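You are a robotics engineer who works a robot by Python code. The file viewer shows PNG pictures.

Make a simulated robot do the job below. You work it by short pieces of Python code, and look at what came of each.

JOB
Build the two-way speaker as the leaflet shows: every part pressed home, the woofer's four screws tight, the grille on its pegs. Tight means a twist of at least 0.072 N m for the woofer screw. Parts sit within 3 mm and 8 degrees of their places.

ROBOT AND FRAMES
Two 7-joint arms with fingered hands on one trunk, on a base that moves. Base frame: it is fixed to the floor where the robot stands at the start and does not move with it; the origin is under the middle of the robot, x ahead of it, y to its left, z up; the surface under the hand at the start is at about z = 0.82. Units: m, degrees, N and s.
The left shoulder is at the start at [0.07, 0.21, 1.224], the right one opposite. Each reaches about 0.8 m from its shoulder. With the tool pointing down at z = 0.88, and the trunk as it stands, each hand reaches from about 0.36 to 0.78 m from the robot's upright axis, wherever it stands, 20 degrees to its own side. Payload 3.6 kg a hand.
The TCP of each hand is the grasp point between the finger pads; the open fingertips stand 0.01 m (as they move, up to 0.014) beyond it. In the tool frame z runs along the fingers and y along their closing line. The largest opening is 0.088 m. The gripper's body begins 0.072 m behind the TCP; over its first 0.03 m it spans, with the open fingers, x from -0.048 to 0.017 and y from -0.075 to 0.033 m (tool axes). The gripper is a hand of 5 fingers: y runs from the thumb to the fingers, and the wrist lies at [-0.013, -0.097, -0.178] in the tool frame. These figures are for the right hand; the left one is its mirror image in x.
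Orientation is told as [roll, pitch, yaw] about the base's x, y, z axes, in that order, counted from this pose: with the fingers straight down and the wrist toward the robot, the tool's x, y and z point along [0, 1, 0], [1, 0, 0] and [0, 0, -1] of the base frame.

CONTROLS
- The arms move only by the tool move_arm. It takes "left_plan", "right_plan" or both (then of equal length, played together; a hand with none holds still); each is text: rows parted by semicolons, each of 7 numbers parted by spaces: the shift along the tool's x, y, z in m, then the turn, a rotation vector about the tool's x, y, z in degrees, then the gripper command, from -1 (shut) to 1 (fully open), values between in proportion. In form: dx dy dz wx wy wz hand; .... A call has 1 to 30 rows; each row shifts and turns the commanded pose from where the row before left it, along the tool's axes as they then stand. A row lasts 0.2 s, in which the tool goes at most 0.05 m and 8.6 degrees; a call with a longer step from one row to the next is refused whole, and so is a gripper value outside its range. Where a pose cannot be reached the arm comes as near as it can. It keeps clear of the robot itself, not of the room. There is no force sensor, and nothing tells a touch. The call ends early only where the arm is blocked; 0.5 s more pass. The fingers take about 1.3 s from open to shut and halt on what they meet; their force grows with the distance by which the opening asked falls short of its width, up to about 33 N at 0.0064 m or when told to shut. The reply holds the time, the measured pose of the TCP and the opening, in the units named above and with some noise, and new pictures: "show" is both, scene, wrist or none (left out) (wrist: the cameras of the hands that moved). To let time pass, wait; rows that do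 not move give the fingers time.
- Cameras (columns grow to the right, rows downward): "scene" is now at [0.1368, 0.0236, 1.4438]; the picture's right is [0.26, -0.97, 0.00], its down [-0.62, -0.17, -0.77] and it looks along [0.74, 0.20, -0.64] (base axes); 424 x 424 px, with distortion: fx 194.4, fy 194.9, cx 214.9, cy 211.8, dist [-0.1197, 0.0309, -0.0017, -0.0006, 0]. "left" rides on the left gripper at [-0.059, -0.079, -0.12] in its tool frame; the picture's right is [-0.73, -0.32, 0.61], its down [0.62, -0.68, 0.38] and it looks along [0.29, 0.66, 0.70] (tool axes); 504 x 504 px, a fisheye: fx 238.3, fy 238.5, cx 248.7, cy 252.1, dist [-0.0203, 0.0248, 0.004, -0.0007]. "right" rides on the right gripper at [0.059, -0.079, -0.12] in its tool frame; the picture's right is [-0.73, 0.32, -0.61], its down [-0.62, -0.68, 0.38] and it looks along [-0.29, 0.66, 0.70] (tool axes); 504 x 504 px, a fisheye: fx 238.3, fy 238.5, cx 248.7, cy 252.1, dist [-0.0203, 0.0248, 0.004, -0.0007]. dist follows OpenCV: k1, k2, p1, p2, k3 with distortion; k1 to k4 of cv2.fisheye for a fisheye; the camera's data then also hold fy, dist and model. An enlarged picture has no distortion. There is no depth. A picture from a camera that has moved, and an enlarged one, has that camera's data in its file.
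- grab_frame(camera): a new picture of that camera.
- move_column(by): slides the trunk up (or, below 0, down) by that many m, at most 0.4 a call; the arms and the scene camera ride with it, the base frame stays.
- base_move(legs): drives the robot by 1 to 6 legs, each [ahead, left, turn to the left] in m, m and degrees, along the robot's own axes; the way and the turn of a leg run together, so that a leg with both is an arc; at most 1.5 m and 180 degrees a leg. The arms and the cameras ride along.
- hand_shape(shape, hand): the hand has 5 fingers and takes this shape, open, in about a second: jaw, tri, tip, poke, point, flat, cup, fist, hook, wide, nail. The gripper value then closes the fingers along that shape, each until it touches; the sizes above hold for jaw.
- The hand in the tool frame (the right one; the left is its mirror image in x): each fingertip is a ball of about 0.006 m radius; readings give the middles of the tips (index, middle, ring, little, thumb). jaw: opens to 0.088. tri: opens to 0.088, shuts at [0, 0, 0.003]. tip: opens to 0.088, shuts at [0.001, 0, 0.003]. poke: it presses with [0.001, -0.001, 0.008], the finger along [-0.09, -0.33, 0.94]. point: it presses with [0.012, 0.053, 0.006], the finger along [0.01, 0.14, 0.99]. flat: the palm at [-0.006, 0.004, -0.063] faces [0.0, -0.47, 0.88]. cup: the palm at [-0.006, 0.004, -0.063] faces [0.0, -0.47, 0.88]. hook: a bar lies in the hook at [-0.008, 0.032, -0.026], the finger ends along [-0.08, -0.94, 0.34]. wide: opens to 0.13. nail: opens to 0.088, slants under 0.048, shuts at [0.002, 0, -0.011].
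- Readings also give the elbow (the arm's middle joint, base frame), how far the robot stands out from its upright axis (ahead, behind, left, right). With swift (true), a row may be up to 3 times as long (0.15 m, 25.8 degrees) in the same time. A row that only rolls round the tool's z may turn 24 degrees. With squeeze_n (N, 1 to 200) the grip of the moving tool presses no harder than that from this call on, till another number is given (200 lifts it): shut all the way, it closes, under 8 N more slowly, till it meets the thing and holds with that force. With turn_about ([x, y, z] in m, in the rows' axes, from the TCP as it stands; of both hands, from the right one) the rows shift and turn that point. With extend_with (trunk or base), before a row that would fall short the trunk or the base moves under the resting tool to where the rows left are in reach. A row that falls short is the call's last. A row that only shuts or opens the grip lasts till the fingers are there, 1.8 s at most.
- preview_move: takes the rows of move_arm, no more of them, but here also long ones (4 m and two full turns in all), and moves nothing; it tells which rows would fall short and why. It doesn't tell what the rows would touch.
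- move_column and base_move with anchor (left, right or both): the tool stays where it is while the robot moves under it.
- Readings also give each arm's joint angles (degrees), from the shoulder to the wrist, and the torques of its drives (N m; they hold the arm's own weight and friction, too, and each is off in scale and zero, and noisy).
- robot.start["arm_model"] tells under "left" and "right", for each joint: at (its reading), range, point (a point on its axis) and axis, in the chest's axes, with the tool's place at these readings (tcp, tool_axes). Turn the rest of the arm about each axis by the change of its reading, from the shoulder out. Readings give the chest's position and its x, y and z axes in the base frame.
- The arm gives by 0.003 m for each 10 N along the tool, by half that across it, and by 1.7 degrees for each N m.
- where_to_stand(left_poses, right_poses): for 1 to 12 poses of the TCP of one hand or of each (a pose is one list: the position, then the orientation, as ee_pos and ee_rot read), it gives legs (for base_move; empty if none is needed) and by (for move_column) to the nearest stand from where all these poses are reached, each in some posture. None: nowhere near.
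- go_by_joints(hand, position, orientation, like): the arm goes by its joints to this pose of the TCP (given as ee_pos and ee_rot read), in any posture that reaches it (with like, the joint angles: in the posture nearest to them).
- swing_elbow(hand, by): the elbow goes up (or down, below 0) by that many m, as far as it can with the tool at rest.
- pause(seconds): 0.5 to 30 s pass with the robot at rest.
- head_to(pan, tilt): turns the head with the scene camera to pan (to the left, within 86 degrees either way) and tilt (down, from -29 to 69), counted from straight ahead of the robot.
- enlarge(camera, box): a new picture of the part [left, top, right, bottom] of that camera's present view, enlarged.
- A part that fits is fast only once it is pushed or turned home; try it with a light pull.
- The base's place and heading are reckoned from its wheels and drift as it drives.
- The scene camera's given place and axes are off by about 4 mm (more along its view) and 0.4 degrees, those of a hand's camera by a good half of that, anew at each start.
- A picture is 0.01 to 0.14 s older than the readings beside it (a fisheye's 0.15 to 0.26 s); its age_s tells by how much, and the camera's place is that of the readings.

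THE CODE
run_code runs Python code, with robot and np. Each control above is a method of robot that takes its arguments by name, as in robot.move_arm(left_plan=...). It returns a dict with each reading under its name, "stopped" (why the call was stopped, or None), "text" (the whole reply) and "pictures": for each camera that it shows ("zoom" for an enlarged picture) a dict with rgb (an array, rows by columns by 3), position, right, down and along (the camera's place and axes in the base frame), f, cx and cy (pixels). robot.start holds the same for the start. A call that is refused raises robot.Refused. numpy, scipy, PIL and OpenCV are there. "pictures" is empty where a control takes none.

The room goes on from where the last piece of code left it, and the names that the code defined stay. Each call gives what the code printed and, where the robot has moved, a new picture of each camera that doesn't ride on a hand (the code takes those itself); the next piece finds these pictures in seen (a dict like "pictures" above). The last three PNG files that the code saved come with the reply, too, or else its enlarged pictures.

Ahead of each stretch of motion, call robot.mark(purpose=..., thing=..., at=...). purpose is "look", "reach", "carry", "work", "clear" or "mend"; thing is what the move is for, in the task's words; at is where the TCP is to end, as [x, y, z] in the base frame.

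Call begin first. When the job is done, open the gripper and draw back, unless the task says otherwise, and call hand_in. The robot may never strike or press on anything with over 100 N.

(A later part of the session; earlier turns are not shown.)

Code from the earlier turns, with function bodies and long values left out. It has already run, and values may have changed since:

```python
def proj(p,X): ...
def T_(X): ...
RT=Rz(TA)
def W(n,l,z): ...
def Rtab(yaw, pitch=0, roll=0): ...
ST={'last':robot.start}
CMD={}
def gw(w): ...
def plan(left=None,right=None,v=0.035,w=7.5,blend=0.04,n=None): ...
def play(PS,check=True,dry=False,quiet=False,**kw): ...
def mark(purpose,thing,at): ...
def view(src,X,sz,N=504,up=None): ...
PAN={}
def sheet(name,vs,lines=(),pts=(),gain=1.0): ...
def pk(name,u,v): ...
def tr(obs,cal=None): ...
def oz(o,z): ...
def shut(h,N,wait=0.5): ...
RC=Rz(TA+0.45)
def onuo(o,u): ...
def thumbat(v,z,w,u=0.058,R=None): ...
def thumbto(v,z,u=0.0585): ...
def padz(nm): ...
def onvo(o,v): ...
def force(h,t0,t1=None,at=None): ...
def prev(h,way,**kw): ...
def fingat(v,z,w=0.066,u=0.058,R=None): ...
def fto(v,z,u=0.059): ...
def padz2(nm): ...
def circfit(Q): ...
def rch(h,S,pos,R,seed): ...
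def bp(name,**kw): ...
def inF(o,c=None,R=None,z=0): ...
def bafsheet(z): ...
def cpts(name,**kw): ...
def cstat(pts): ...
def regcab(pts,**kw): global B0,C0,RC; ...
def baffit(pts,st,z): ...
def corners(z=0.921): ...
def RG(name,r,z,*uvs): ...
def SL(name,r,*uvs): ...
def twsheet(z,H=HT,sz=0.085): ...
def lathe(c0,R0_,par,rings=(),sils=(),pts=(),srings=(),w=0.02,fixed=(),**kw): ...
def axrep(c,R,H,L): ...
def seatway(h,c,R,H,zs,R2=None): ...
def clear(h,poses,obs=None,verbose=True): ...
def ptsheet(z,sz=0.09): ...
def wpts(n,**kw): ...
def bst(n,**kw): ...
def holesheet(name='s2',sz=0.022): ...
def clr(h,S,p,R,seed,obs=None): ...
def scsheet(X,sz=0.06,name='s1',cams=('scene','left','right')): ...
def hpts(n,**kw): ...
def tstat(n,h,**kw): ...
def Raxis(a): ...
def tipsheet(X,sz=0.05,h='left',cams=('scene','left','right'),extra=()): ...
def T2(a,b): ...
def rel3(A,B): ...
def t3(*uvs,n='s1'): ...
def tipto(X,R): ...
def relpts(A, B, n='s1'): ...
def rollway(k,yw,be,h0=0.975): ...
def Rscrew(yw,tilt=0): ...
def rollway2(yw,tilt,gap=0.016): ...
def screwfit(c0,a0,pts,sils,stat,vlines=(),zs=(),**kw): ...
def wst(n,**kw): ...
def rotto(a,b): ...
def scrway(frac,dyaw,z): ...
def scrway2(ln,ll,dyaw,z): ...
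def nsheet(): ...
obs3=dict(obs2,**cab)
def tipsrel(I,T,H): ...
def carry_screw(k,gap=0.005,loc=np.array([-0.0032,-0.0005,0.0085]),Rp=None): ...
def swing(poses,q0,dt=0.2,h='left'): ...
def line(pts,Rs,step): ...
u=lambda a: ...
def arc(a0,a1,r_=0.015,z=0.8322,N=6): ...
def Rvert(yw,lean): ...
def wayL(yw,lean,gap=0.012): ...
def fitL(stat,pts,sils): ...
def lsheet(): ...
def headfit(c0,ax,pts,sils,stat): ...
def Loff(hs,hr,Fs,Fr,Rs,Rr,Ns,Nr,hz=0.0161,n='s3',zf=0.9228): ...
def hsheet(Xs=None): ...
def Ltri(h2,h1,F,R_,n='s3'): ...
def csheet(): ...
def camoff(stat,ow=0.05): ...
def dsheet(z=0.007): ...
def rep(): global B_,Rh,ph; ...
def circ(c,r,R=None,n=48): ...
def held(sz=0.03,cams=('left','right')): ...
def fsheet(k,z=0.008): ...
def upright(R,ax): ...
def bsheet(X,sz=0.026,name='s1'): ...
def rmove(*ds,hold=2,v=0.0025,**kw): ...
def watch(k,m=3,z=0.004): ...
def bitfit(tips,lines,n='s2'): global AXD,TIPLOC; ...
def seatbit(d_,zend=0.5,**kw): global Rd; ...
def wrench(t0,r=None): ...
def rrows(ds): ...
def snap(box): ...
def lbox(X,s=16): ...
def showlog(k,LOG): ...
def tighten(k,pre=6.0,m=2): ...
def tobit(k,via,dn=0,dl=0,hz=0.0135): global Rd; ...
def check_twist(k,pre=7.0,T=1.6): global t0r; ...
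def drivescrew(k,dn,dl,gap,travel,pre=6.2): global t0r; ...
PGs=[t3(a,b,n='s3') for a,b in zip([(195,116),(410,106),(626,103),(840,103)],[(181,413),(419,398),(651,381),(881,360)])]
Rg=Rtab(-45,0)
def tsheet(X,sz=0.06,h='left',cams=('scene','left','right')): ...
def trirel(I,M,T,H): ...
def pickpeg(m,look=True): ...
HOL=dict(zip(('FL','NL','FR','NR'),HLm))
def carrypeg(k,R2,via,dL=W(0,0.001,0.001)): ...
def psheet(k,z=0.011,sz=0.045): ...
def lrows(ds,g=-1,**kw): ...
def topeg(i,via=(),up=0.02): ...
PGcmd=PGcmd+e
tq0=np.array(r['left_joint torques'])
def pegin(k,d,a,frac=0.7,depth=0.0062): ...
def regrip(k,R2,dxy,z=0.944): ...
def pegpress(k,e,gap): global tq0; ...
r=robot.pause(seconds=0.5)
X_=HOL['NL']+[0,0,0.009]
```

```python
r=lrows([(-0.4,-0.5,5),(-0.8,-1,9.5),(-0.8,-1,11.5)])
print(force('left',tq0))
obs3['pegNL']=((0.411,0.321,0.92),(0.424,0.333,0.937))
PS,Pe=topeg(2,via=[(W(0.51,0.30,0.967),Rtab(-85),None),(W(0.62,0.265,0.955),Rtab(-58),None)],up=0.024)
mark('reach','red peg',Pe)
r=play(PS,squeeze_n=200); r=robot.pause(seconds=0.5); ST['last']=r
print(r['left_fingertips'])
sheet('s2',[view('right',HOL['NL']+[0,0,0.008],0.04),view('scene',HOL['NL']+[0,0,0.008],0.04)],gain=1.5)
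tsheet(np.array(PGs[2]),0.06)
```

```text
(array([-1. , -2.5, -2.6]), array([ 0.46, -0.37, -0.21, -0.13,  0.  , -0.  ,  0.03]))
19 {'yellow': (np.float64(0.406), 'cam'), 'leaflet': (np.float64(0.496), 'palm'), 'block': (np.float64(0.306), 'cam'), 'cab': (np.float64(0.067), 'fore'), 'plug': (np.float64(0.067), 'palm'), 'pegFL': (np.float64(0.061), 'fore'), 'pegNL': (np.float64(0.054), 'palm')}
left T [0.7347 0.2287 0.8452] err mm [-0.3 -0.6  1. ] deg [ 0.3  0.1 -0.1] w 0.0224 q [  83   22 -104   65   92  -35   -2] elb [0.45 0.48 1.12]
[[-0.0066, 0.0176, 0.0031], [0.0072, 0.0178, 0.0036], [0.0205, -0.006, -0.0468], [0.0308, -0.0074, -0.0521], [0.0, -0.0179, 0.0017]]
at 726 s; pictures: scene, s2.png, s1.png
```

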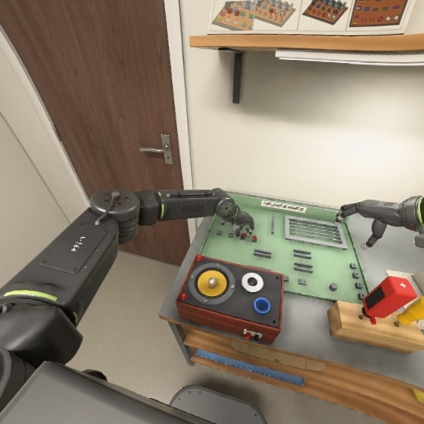

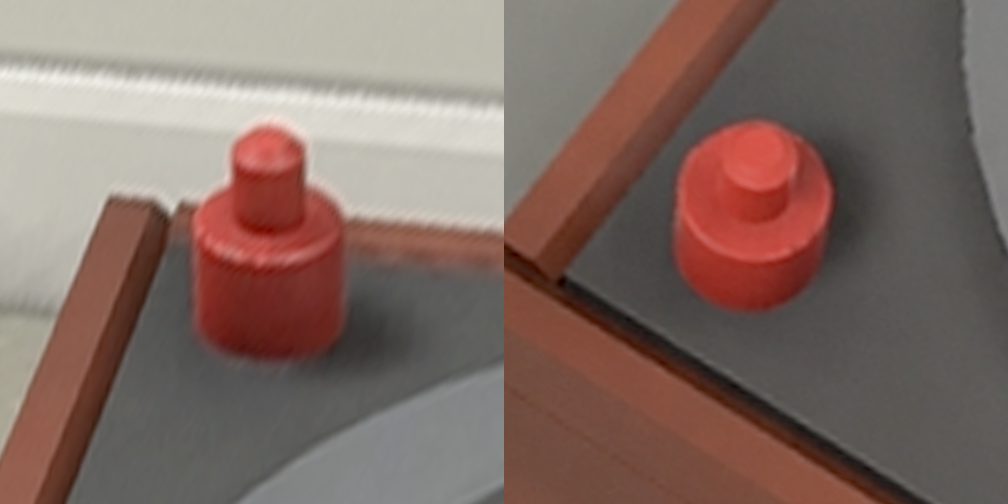

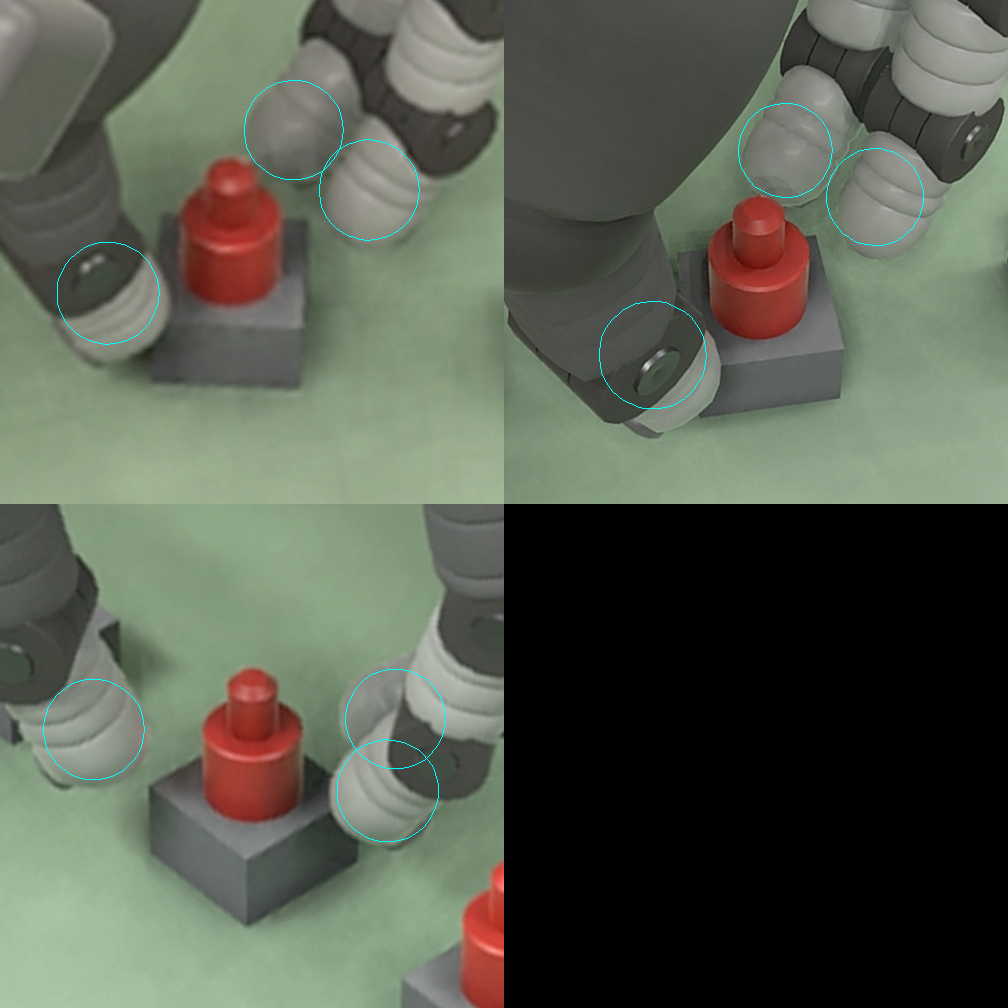

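```python
H=[(231,216),(758,253),(252,729)]
m=trirel([(378,197),(880,208),(382,795)],[(298,137),(789,158),(390,718)],[(118,303),(668,372),(92,736)],H)
e=Rg@np.array([0,-0.0016,0.0022])-m; print(e@RT*1000)
```

```text
rel (n,l,z) mm [  6.33 -16.68  -2.51] res 0.5 ref [0.7359 0.2282 0.845 ]
rel (n,l,z) mm [16.23 -6.83 -2.57] res 0.3 ref [0.7359 0.2282 0.845 ]
rel (n,l,z) mm [-14.36  12.36  -0.9 ] res 0.1 ref [0.7359 0.2282 0.845 ]
mid rel shoulder: bench [-1.54  0.3  -1.72] tool [-0.87 -1.3   1.72]
[ 0.4088  0.8274 -0.4775]
at 726 s; pictures: none, as the robot has not moved
```

```python
p,R=CMD['left']
r=play({'left':[(p+e,R,gw(0.022)),(p+e,R,gw(0.019))]},quiet=True)
shut('left',8); scsheet(np.array(PGs[2]),0.05)
```

```text
width 0.0077 [[-0.008, 0.0083, 0.0019], [0.0072, 0.0093, 0.002], [-0.0003, -0.0082, 0.0021]]
at 729 s; pictures: scene, s1.png
```

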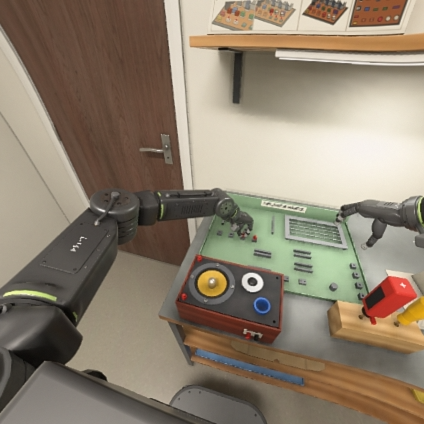

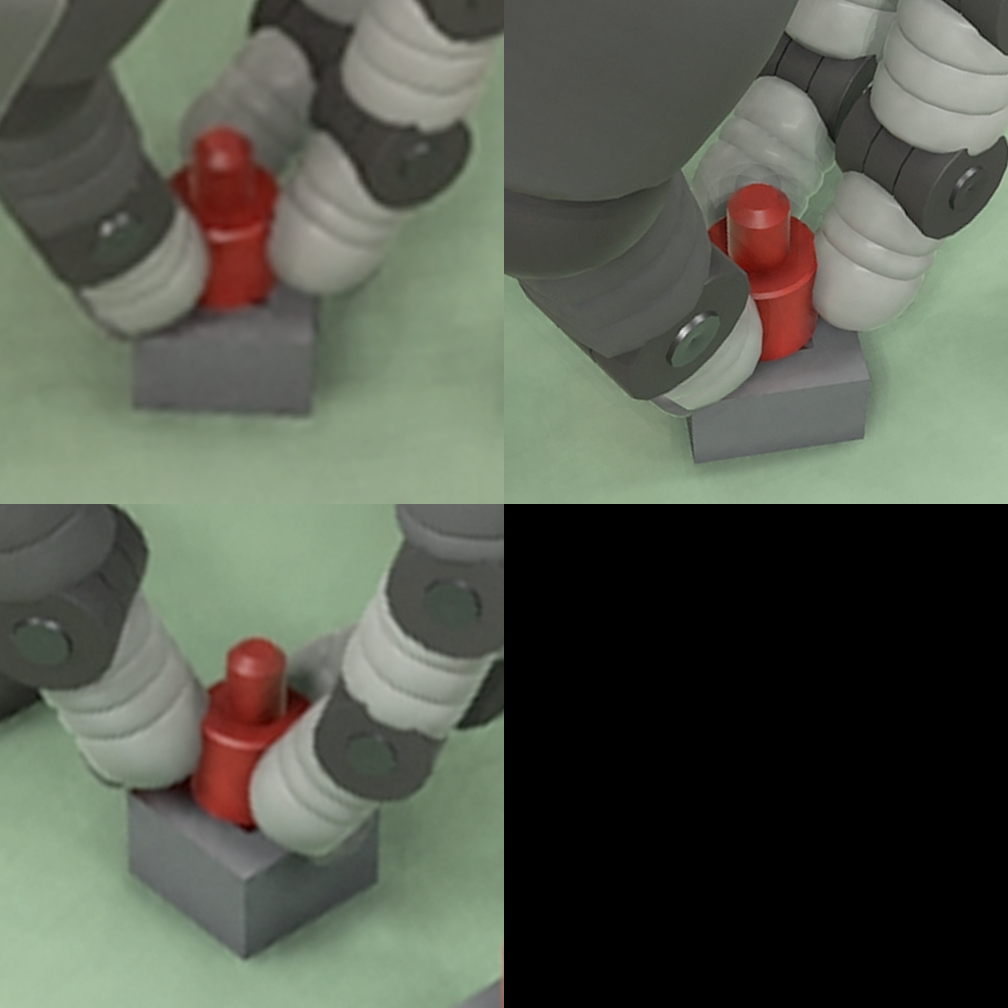

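```python
PEGL=np.array([0.0,0.001,0.0165])
r=carrypeg('FR',Rg,[(W(0.60,0.145,0.948),None,None)],dL=W(0.0005,0.0005,0.0))
r=robot.pause(seconds=0.5); ST['last']=r; tq0=np.array(r['left_joint torques']); psheet('FR')
```

```text
20 {'yellow': (np.float64(0.262), 'palm'), 'leaflet': (np.float64(0.376), 'palm'), 'block': (np.float64(0.195), 'palm'), 'cab': (np.float64(0.067), 'palm'), 'plug': (np.float64(0.11), 'cam'), 'pegFL': (np.float64(0.075), 'fore'), 'pegNL': (np.float64(0.13), 'fore')}
left T [0.5307 0.1099 0.9397] err mm [-0.7  0.   0.5] deg [ 0.3  0.1 -0.1] w 0.0071 q [  99   20 -108  115   57  -52   65] elb [0.46 0.47 1.2 ]
[[-0.0074, 0.0068, 0.003], [0.0082, 0.009, 0.003], [0.0208, -0.0035, -0.0541], [0.0309, -0.0043, -0.0593], [-0.0001, -0.0092, 0.0022]]
at 734 s; pictures: scene, s1.png
```

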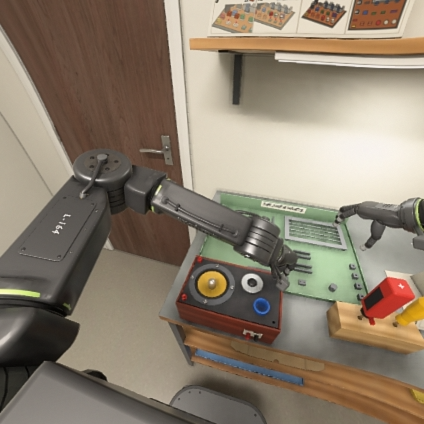

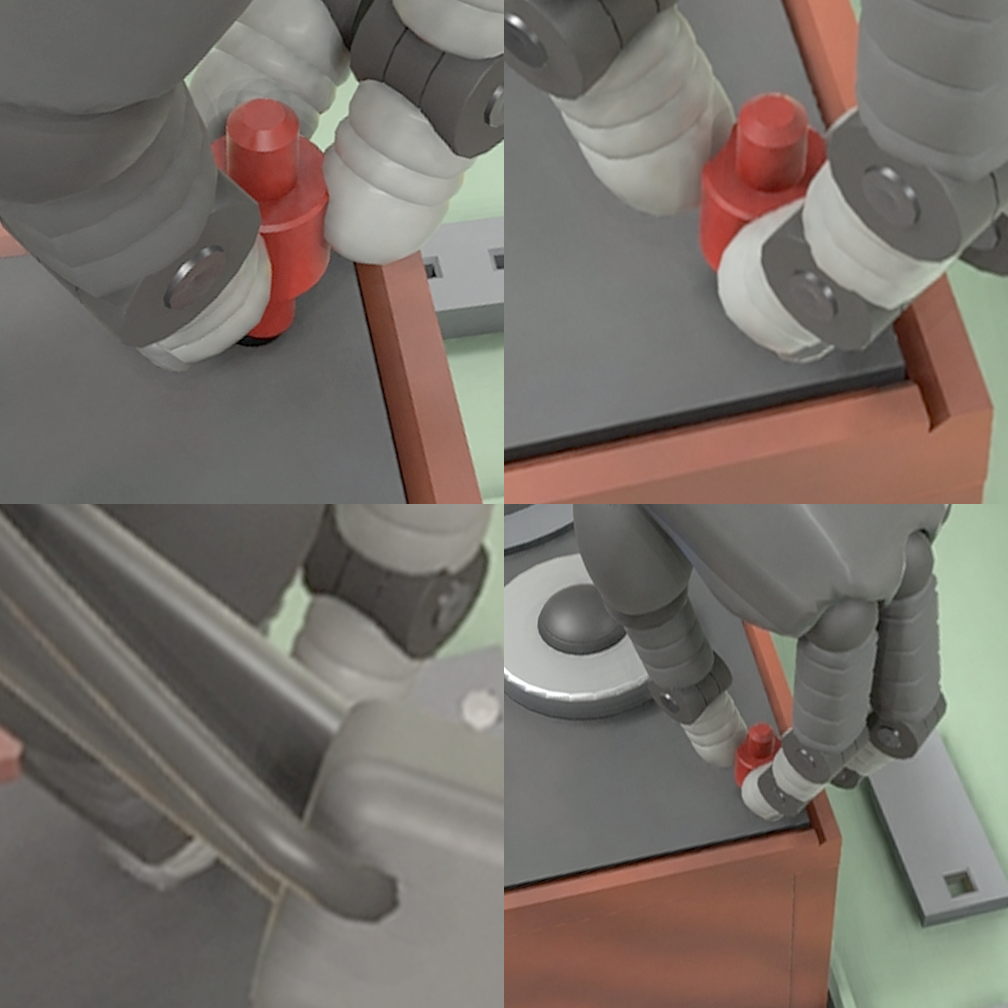

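```python
vs_=PAN['s1'][0]
cn=oz(pk('s1',908,364),0.9186); print('corner',T_(cn), 'hole from corner',T_(cn+RC@np.array([0,0,0])))
hl=cn+W(-0.0101,0.0101,0); uvh=proj(vs_[1],hl[None])[0]+[504,0]; print(uvh, proj(vs_[1],HOL['FR'][None])[0]+[504,0],proj(vs_[0],HOL['FR'][None])[0])
top=relpts([(263,115),(774,113)],[(252,318),tuple(uvh)])
# axis from edges: pin top -> shoulder centre
sh=relpts([(267,178),(768,170)],[(252,318),tuple(uvh)])
bb=relpts([(268,252),(762,236)],[(252,318),tuple(uvh)])
for L in (0.0274,):
    a=(top-bb); a/=np.linalg.norm(a); tip=top-a*L; print('tip',tip@RT*1000,'lean',np.degrees((a@RT)[:2]))
    Hh=tr([pk('s1',252,318),pk('s1',*uvh)])[0]; print(proj(vs_[0],(Hh+tip)[None]))
X_=HOL['FR']+[0,0,0.006]; s_=PAN['s1']; sheet('s2',[view('left',X_,0.025),view('right',X_+[0,0,0.012],0.025)],gain=1.8)
```

```text
corner [0.5441 0.1011 0.9186] hole from corner [0.5441 0.1011 0.9186]
[775.0652 308.4724] [764.64   324.1642] [234.3698 316.648 ]
rel (n,l,z) mm [-0.42 -0.81 29.58] res 0.1 ref [0.5335 0.1098 0.9185]
rel (n,l,z) mm [-1.04 -1.06 22.18] res 0.1 ref [0.5335 0.1098 0.9185]
rel (n,l,z) mm [-1.65 -1.04 12.69] res 0.2 ref [0.5335 0.1098 0.9185]
tip [-2.4097 -1.1798  2.2567] lean [4.1632 0.7805]
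[[248.2209 315.4875]]
at 734 s; pictures: s2.png
```

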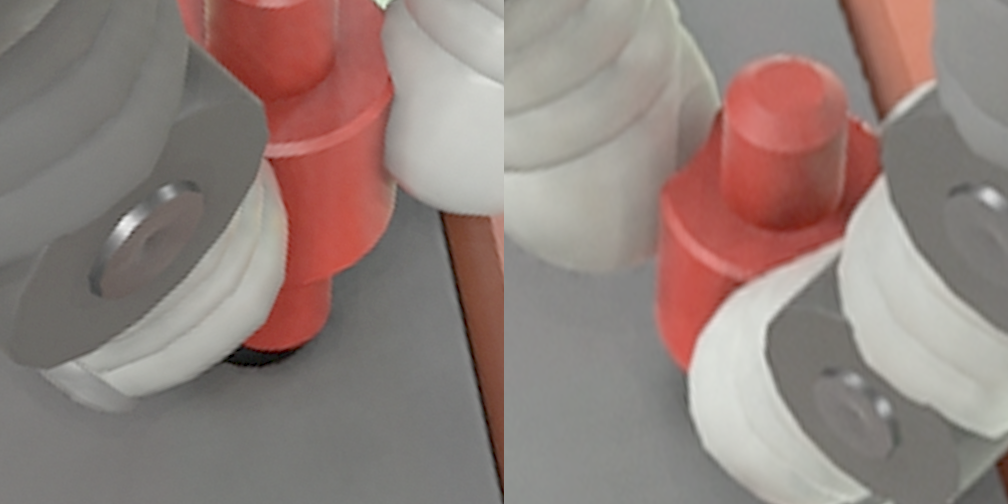

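```python
d=W(-0.0018,-0.001,0.0023); a=W(0.05,0.005,1.0)
r=pegin('FR',d,a,frac=0.6,depth=0.006); r=robot.pause(seconds=0.5); ST['last']=r; psheet('FR')
```

```text
left T [0.5312 0.1101 0.9334] err mm [-1.4 -0.8  2.5] deg [ 0.2 -0.1 -0.2] w 0.0078 q [  98   20 -108  116   53  -53   66] elb [0.46 0.47 1.2 ]
(array([ 2. , -1.1, -6.2]), array([-0.21, -0.54,  0.15,  0.09, -0.04, -0.05, -0.06])) [[-0.0074, 0.0068, 0.003], [0.0083, 0.0091, 0.0023], [0.0208, -0.0035, -0.0541], [0.0309, -0.0043, -0.0593], [0.0014, -0.0076, 0.002]]
at 736 s; pictures: scene, s1.png
```

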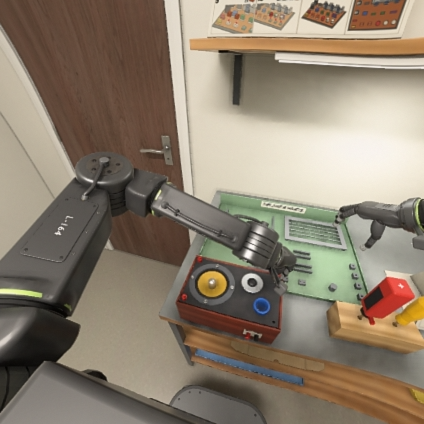

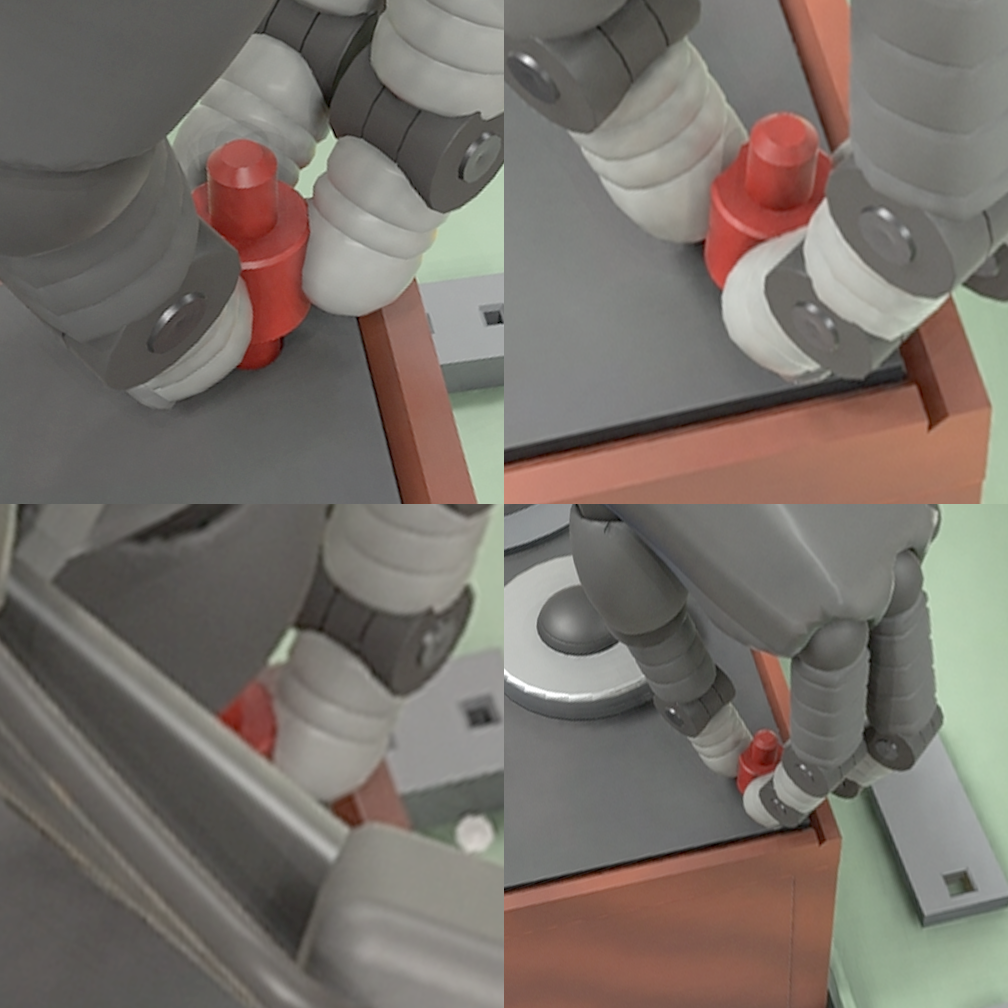

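```python
top=relpts([(242,155),(783,131)],[(253,342),(775,308)])
sh=relpts([(246,219),(775,189)],[(253,342),(775,308)])
X_=HOL['FR']+[0,0,0.006]; sheet('s2',[view('left',X_,0.025),view('right',X_+[0,0,0.012],0.025)],gain=1.8)
```

```text
rel (n,l,z) mm [ 0.88  0.79 24.99] res 0.0 ref [0.5332 0.1102 0.9171]
rel (n,l,z) mm [ 0.16  0.53 17.45] res 0.1 ref [0.5332 0.1102 0.9171]
at 736 s; pictures: s2.png
```

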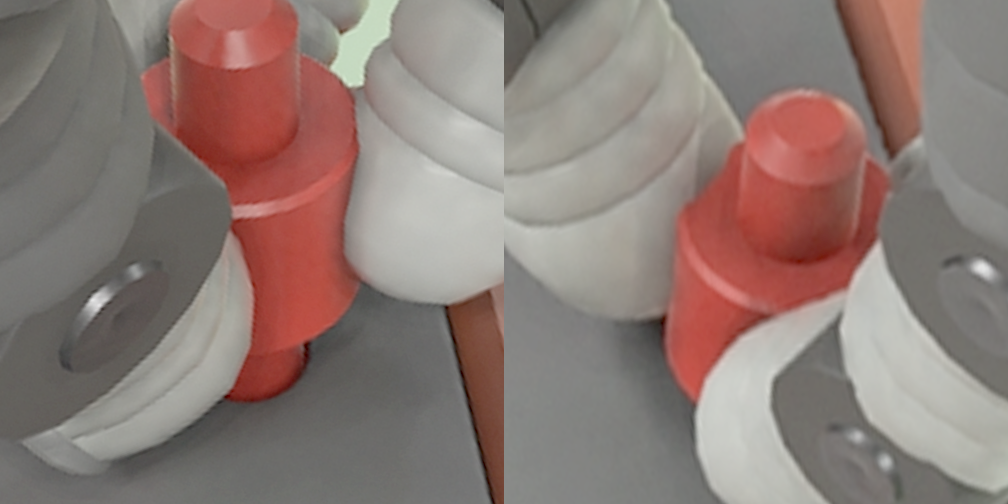

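```python
r=lrows([(-0.6,-0.4,-1),(-1.0,-0.7,-2.5),(-1.0,-0.7,-3.5),(-1.0,-0.7,-3.5)]); r=robot.pause(seconds=0.5); ST['last']=r
print(force('left',tq0),T_(np.array(r['left_ee_pos'])),T_(CMD['left'][0]),r['left_fingertips']); psheet('FR')
```

```text
(array([ 0.8, -1. , -7.7]), array([ 0.01, -0.51, -0.02,  0.22, -0.07, -0.05, -0.01])) [0.5307 0.1101 0.9331] [0.5316 0.1101 0.9274] [[-0.0072, 0.007, 0.0016], [0.0083, 0.0091, 0.0023], [0.0208, -0.0035, -0.0541], [0.0309, -0.0043, -0.0593], [0.0014, -0.0076, 0.002]]
at 737 s; pictures: scene, s1.png
```

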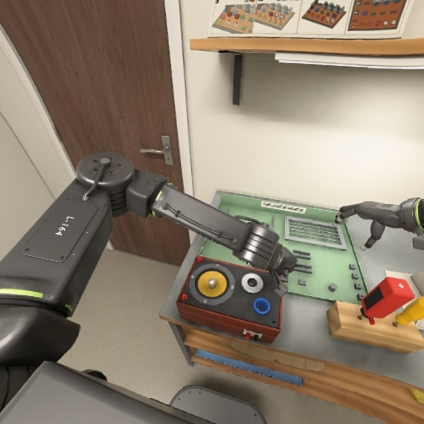

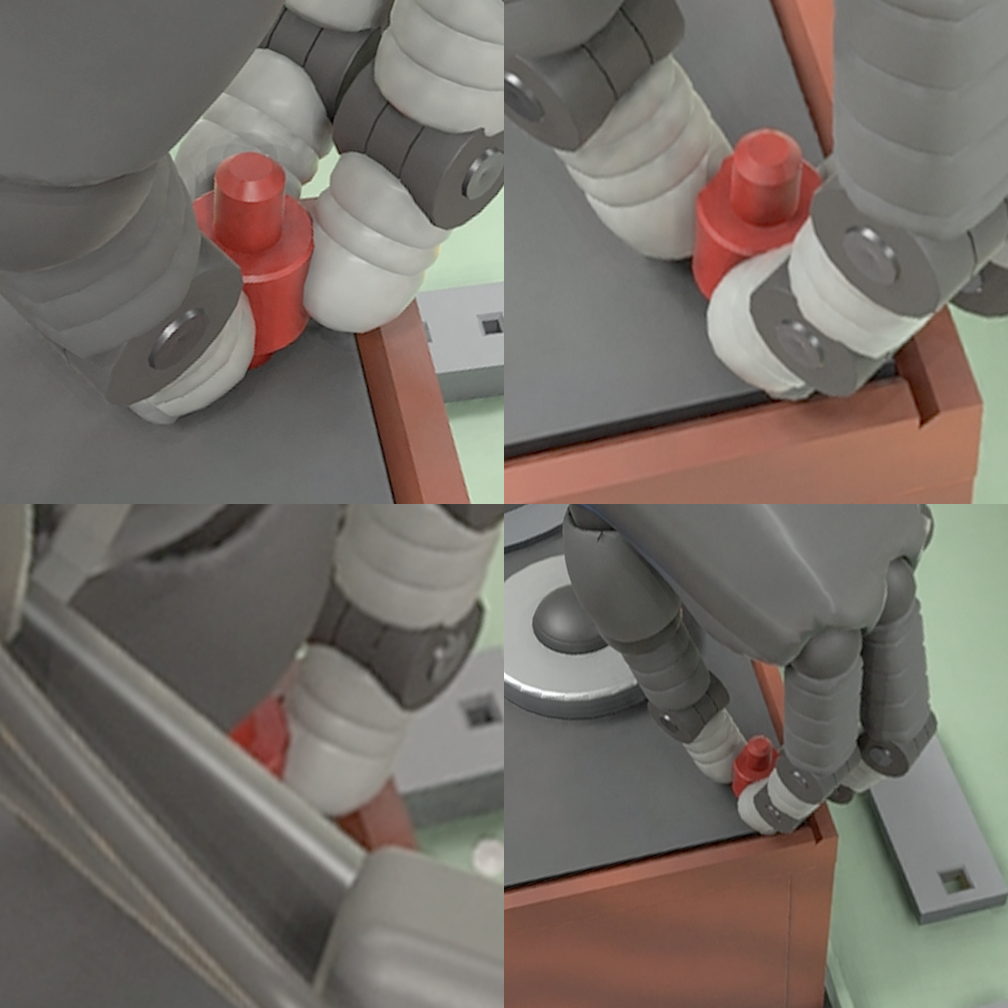

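```python
regrip('FR',Rg,W(-0.0003,-0.0003,0),z=0.9435)
```

```text
left T [0.5278 0.1112 0.9438] err mm [-2.1 -0.1  0.3] deg [ 0.1 -0.  -0.1] w 0.0132 q [  99   20 -107  116   57  -53   65] elb [0.45 0.47 1.2 ]
[[-0.0072, 0.0121, 0.0036], [0.008, 0.0141, 0.0031], [0.0215, -0.0061, -0.0455], [0.0306, -0.0062, -0.0521], [0.0, -0.0131, 0.0028]]
at 742 s; pictures: scene, s1.png
```

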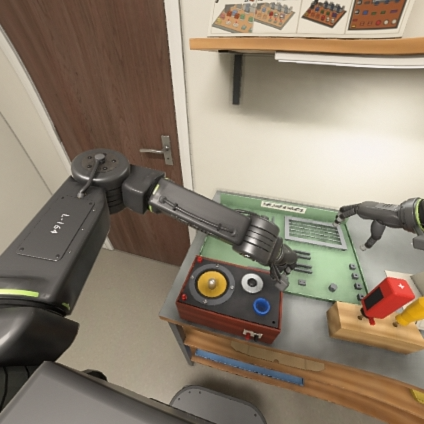

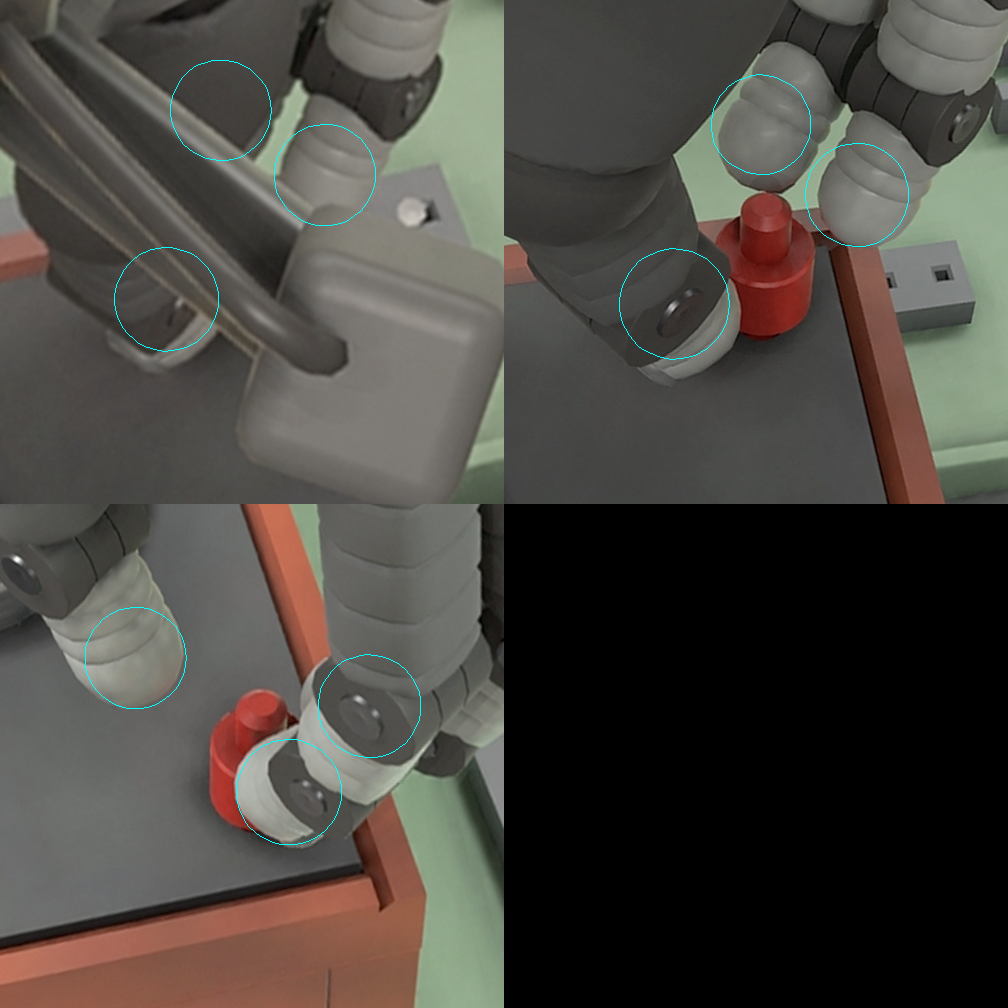

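```python
H=[(765,253),(259,748)]
m=trirel([(868,199),(286,792)],[(768,142),(352,705)],[(688,318),(133,658)],H)
e=Rg@np.array([0,-0.003,-0.006])-m; print(e@RT*1000)
```

```text
rel (n,l,z) mm [  0.13 -12.14   7.37] res 0.1 ref [0.5323 0.1089 0.9332]
rel (n,l,z) mm [10.66 -2.11  7.51] res 0.0 ref [0.5323 0.1089 0.9332]
rel (n,l,z) mm [-12.78  10.8    7.56] res 0.2 ref [0.5323 0.1089 0.9332]
mid rel shoulder: bench [-3.69  1.84  7.5 ] tool [-1.31 -3.91 -7.5 ]
[ 1.5695  0.2825 -1.4977]
at 742 s; pictures: none, as the robot has not moved
```

```python
pegpress('FR',(1.3,0.2,-1.5),4.8)
r=robot.pause(seconds=0.5); ST['last']=r; print(force('left',tq0),T_(np.array(r['left_ee_pos']))); psheet('FR',z=0.012,sz=0.05)
```

```text
width 0.0006 [[-0.0077, 0.0055, 0.0031], [0.0075, 0.0102, 0.0037], [-0.0001, -0.0032, 0.002]]
(array([  3.7,  -2.5, -20.8]), array([-0.67,  0.44,  0.22,  0.13, -0.04, -0.  , -0.  ])) [0.5294 0.112  0.936 ] [0.5312 0.1115 0.9267] [[-0.0069, 0.0052, 0.003], [0.0078, 0.0091, 0.0035], [0.0208, -0.0045, -0.0549], [0.0316, -0.0048, -0.0598], [0.0019, -0.0022, 0.0019]]
(array([  3.2,  -2. , -19.9]), array([-0.24, -0.16,  0.15, -0.  , -0.  , -0.03, -0.02])) [0.5293 0.112  0.9359]
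at 746 s; pictures: scene, s1.png
```

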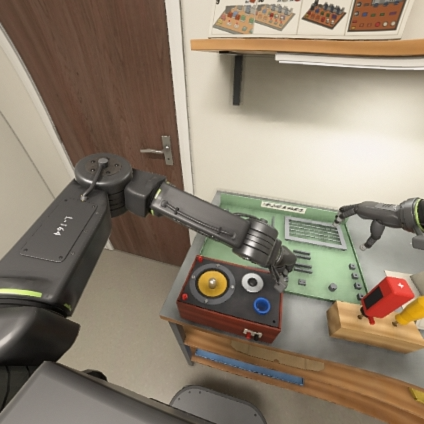

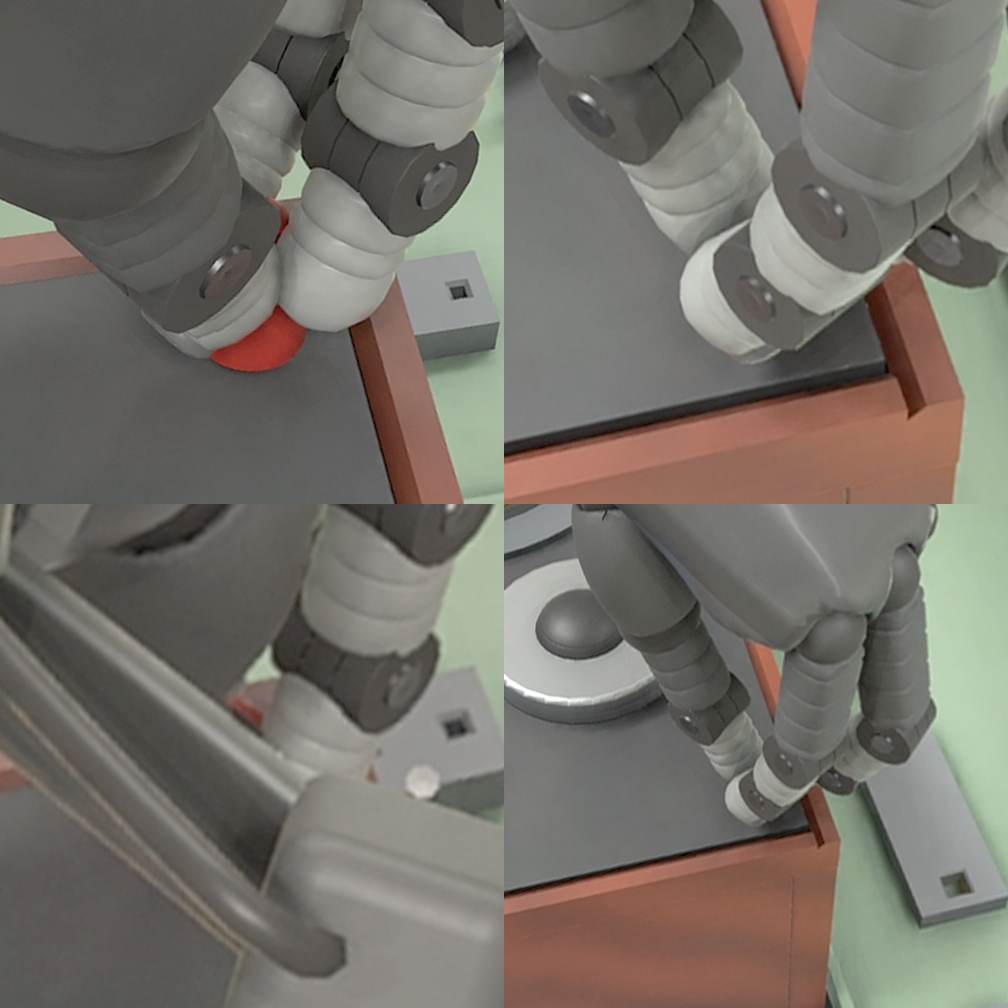

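```python
z_=0.9186
fe=[T_(oz(pk('s1',*u_),z_)) for u_ in ((2,287),(98,273))]; re=[T_(oz(pk('s1',*u_),z_)) for u_ in ((350,332),(396,502))]
pts_=[T_(oz(pk('s1',*u_),z_)) for u_ in ((212,357),(228,368),(250,372),(275,367),(295,354),(305,335))]
print(fe,re); P_=np.array(pts_)[:,:2]
from scipy.optimize import least_squares
s=least_squares(lambda c:np.linalg.norm(P_-c,axis=1)-0.0059,P_.mean(0)+[0.004,0]); print(s.x,s.fun*1000, 'to far edge',np.mean([f_[0] for f_ in fe])-s.x[0],'to right edge',s.x[1]-np.mean([f_[1] for f_ in re]))
```

```text
[array([0.5421, 0.135 , 0.9186]), array([0.5421, 0.1246, 0.9186])] [array([0.5296, 0.0998, 0.9186]), array([0.5088, 0.0998, 0.9186])]
[0.5323 0.1098] [-0.1747  0.0602  0.0853  0.0109 -0.0049 -0.1007] to far edge 0.009795023018902227 to right edge 0.009993606547976291
at 746 s; pictures: none, as the robot has not moved
```

```python
r=lrows([(-0.3,0.1,5),(-0.6,0.2,10),(-0.6,0.2,12)])
obs3['pegFR']=((0.526,0.103,0.92),(0.539,0.116,0.937))
PGcmd=PGcmd+W(0.0004,0.0008,-0.0004)
PS,Pe=topeg(3,via=[(W(0.62,0.14,0.95),Rg,None)],up=0.02)
mark('reach','red peg',Pe)
r=play(PS,squeeze_n=200); r=robot.pause(seconds=0.5); ST['last']=r
print(r['left_fingertips'])
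sheet('s2',[view('right',HOL['FR']+[0,0,0.008],0.04),view('scene',HOL['FR']+[0,0,0.008],0.04)],gain=1.5)
tsheet(np.array(PGs[3]),0.06)
for yw in (-75,-90,-100):
    Rn=Rtab(yw); way=[(W(0.73,0.18,0.87),Rg,None),(W(0.57,0.11,0.962),Rtab(-45+(yw+45)*0.5),None),(HOL['NR']+[0,0,0.04],Rn,None),(HOL['NR']+[0,0,0.005],Rn,None)]
    PS=plan(left=way,v=0.018,w=5,blend=0.012)
    print(yw,prev('left',way),clear('left',PS['left'],obs3))
```

```text
15 {'yellow': (np.float64(0.264), 'palm'), 'leaflet': (np.float64(0.378), 'palm'), 'block': (np.float64(0.197), 'palm'), 'cab': (np.float64(0.065), 'fore'), 'plug': (np.float64(0.086), 'fore'), 'pegFL': (np.float64(0.053), 'fore'), 'pegNL': (np.float64(0.094), 'fore'), 'pegFR': (np.float64(0.054), 'palm')}
left T [0.7359 0.1857 0.8448] err mm [-0.2  0.7  1. ] deg [ 0.2 -0.1 -0. ] w 0.023 q [  82   15 -105   61   91  -34    2] elb [0.46 0.44 1.12]
[[-0.0067, 0.0177, 0.0039], [0.0069, 0.0176, 0.0025], [0.0213, -0.0052, -0.0451], [0.0297, -0.0069, -0.0508], [-0.0001, -0.0168, 0.002]]
-75 every row is in reach ({'yellow': (np.float64(0.261), 'palm'), 'leaflet': (np.float64(0.375), 'palm'), 'block': (np.float64(0.185), 'palm'), 'cab': (np.float64(0.052), 'palm'), 'plug': (np.float64(0.101), 'fore'), 'pegFL': (np.float64(0.071), 'fore'), 'pegNL': (np.float64(0.117), 'fore'), 'pegFR': (np.float64(0.074), 'palm')}, array([ 83.,  26., -97., 129.,  58., -54.,  36.]), array([0.44, 0.5 , 1.13]))
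-90 every row is in reach ({'yellow': (np.float64(0.258), 'palm'), 'leaflet': (np.float64(0.373), 'palm'), 'block': (np.float64(0.182), 'palm'), 'cab': (np.float64(0.052), 'palm'), 'plug': (np.float64(0.101), 'fore'), 'pegFL': (np.float64(0.071), 'fore'), 'pegNL': (np.float64(0.117), 'fore'), 'pegFR': (np.float64(0.074), 'palm')}, array([ 80.,  27., -93., 124.,  73., -52.,  10.]), array([0.44, 0.5 , 1.12]))
-100 every row is in reach ({'yellow': (np.float64(0.256), 'palm'), 'leaflet': (np.float64(0.372), 'palm'), 'block': (np.float64(0.18), 'palm'), 'cab': (np.float64(0.052), 'palm'), 'plug': (np.float64(0.101), 'fore'), 'pegFL': (np.float64(0.071), 'fore'), 'pegNL': (np.float64(0.117), 'fore'), 'pegFR': (np.float64(0.074), 'palm')}, array([ 80.,  26., -92., 121.,  83., -52.,  -7.]), array([0.44, 0.5 , 1.11]))
at 751 s; pictures: scene, s2.png, s1.png
```

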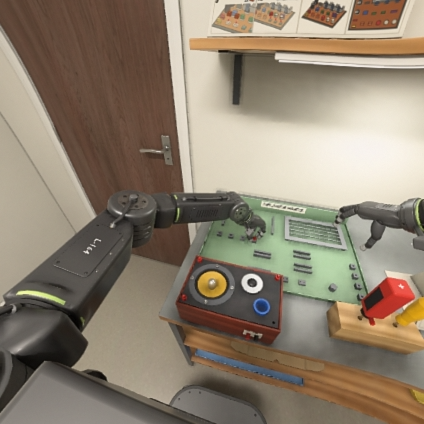

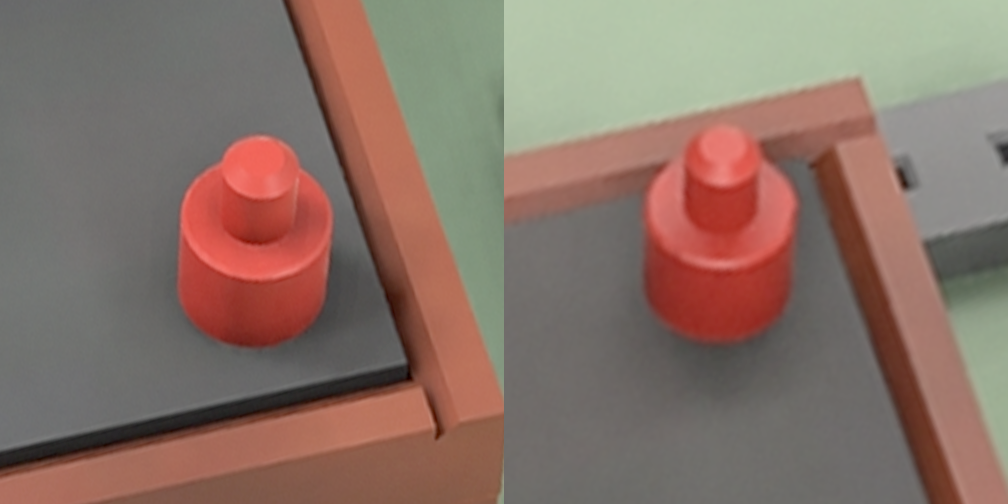

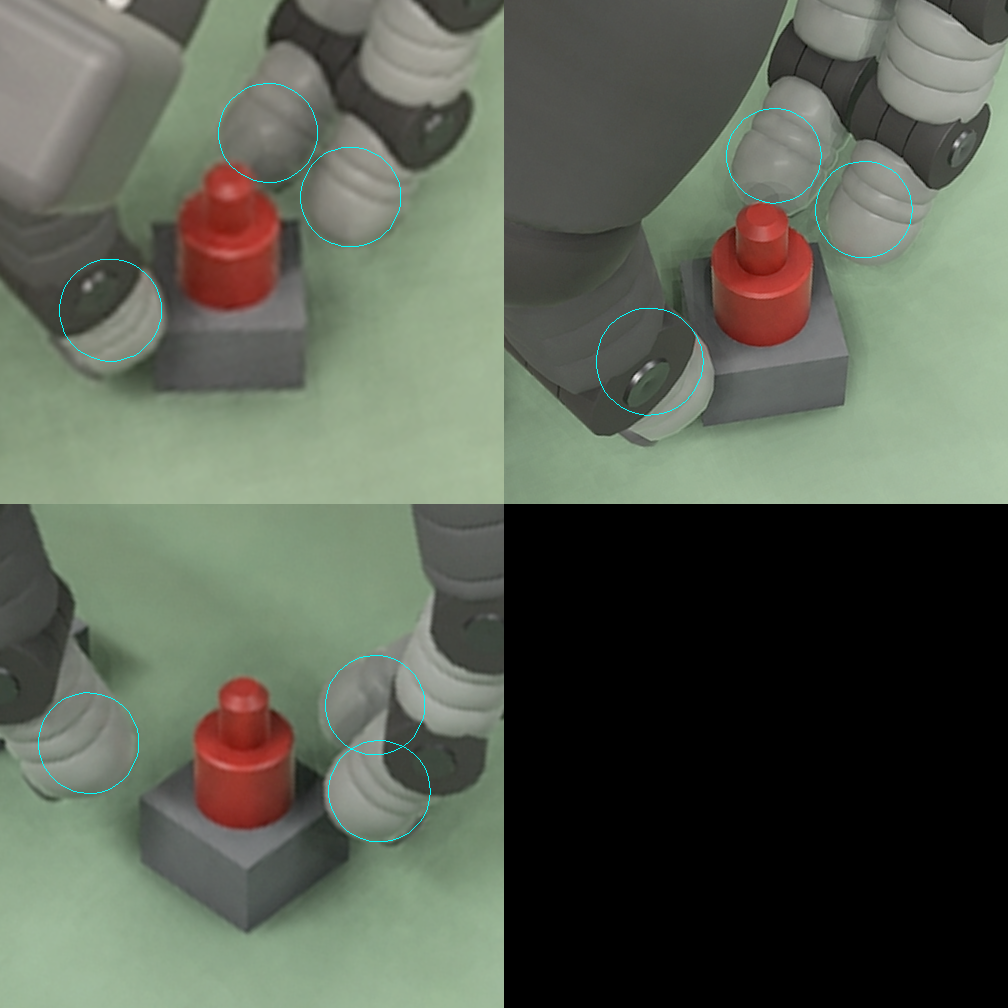

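```python
H=[(228,222),(762,261),(244,738)]
m=trirel([(355,198),(871,215),(376,792)],[(271,137),(780,170),(369,710)],[(116,317),(662,380),(86,746)],H)
e=Rg@np.array([0,-0.0016,0.0022])-m; print(e@RT*1000)
```

```text
rel (n,l,z) mm [  7.06 -15.14  -3.38] res 0.3 ref [0.7355 0.1832 0.845 ]
rel (n,l,z) mm [16.14 -5.35 -2.49] res 0.2 ref [0.7355 0.1832 0.845 ]
rel (n,l,z) mm [-13.25  13.53  -1.67] res 0.2 ref [0.7355 0.1832 0.845 ]
mid rel shoulder: bench [-0.83  1.64 -2.3 ] tool [ 0.58 -1.75  2.3 ]
[-0.3059 -0.513   0.0994]
at 751 s; pictures: none, as the robot has not moved
```

```python
p,R=CMD['left']
r=play({'left':[(p+e,R,gw(0.019))]},quiet=True)
shut('left',8); scsheet(np.array(PGs[3]),0.05)
```

```text
width 0.0044 [[-0.008, 0.0077, 0.0041], [0.0068, 0.0105, 0.0027], [0.0001, -0.0098, 0.0025]]
at 754 s; pictures: scene, s1.png
```

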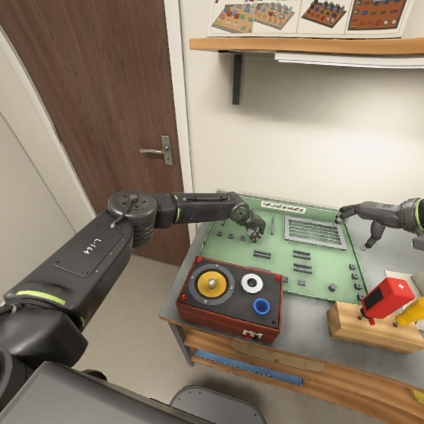

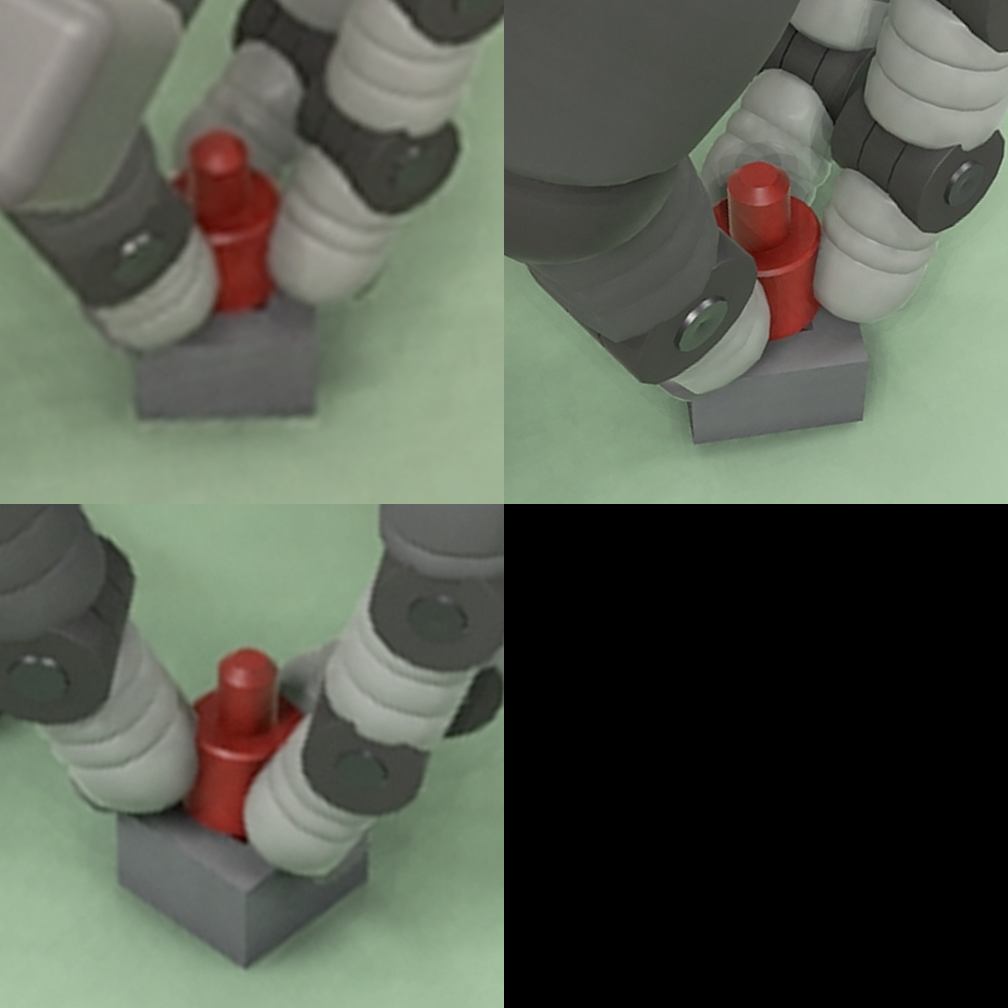

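```python
def psheet(k,z=0.011,sz=0.045):
    X_=HOL[k]+[0,0,z]; sheet('s1',[view('left',X_,sz),view('scene',X_,sz)],gain=1.6)
Rn=Rtab(-92)
r=carrypeg('NR',Rn,[(W(0.60,0.11,0.962),Rtab(-65),None),(W(0.49,0.10,0.963),Rtab(-85),None)],dL=W(-0.0005,0.0005,-0.0005))
r=robot.pause(seconds=0.5); ST['last']=r; tq0=np.array(r['left_joint torques']); psheet('NR')
```

```text
26 {'yellow': (np.float64(0.249), 'palm'), 'leaflet': (np.float64(0.363), 'palm'), 'block': (np.float64(0.192), 'palm'), 'cab': (np.float64(0.068), 'palm'), 'plug': (np.float64(0.102), 'fore'), 'pegFL': (np.float64(0.071), 'fore'), 'pegNL': (np.float64(0.117), 'fore'), 'pegFR': (np.float64(0.076), 'palm')}
left T [0.4161 0.1112 0.9418] err mm [-0.6  0.3  2.1] deg [ 0.   0.1 -0.1] w 0.0062 q [  97   25 -105  125   80  -40   12] elb [0.45 0.49 1.19]
[[-0.0073, 0.0072, 0.0035], [0.008, 0.0095, 0.0028], [0.021, -0.0033, -0.0557], [0.0312, -0.003, -0.0588], [0.0017, -0.0084, 0.002]]
at 760 s; pictures: scene, s1.png
```

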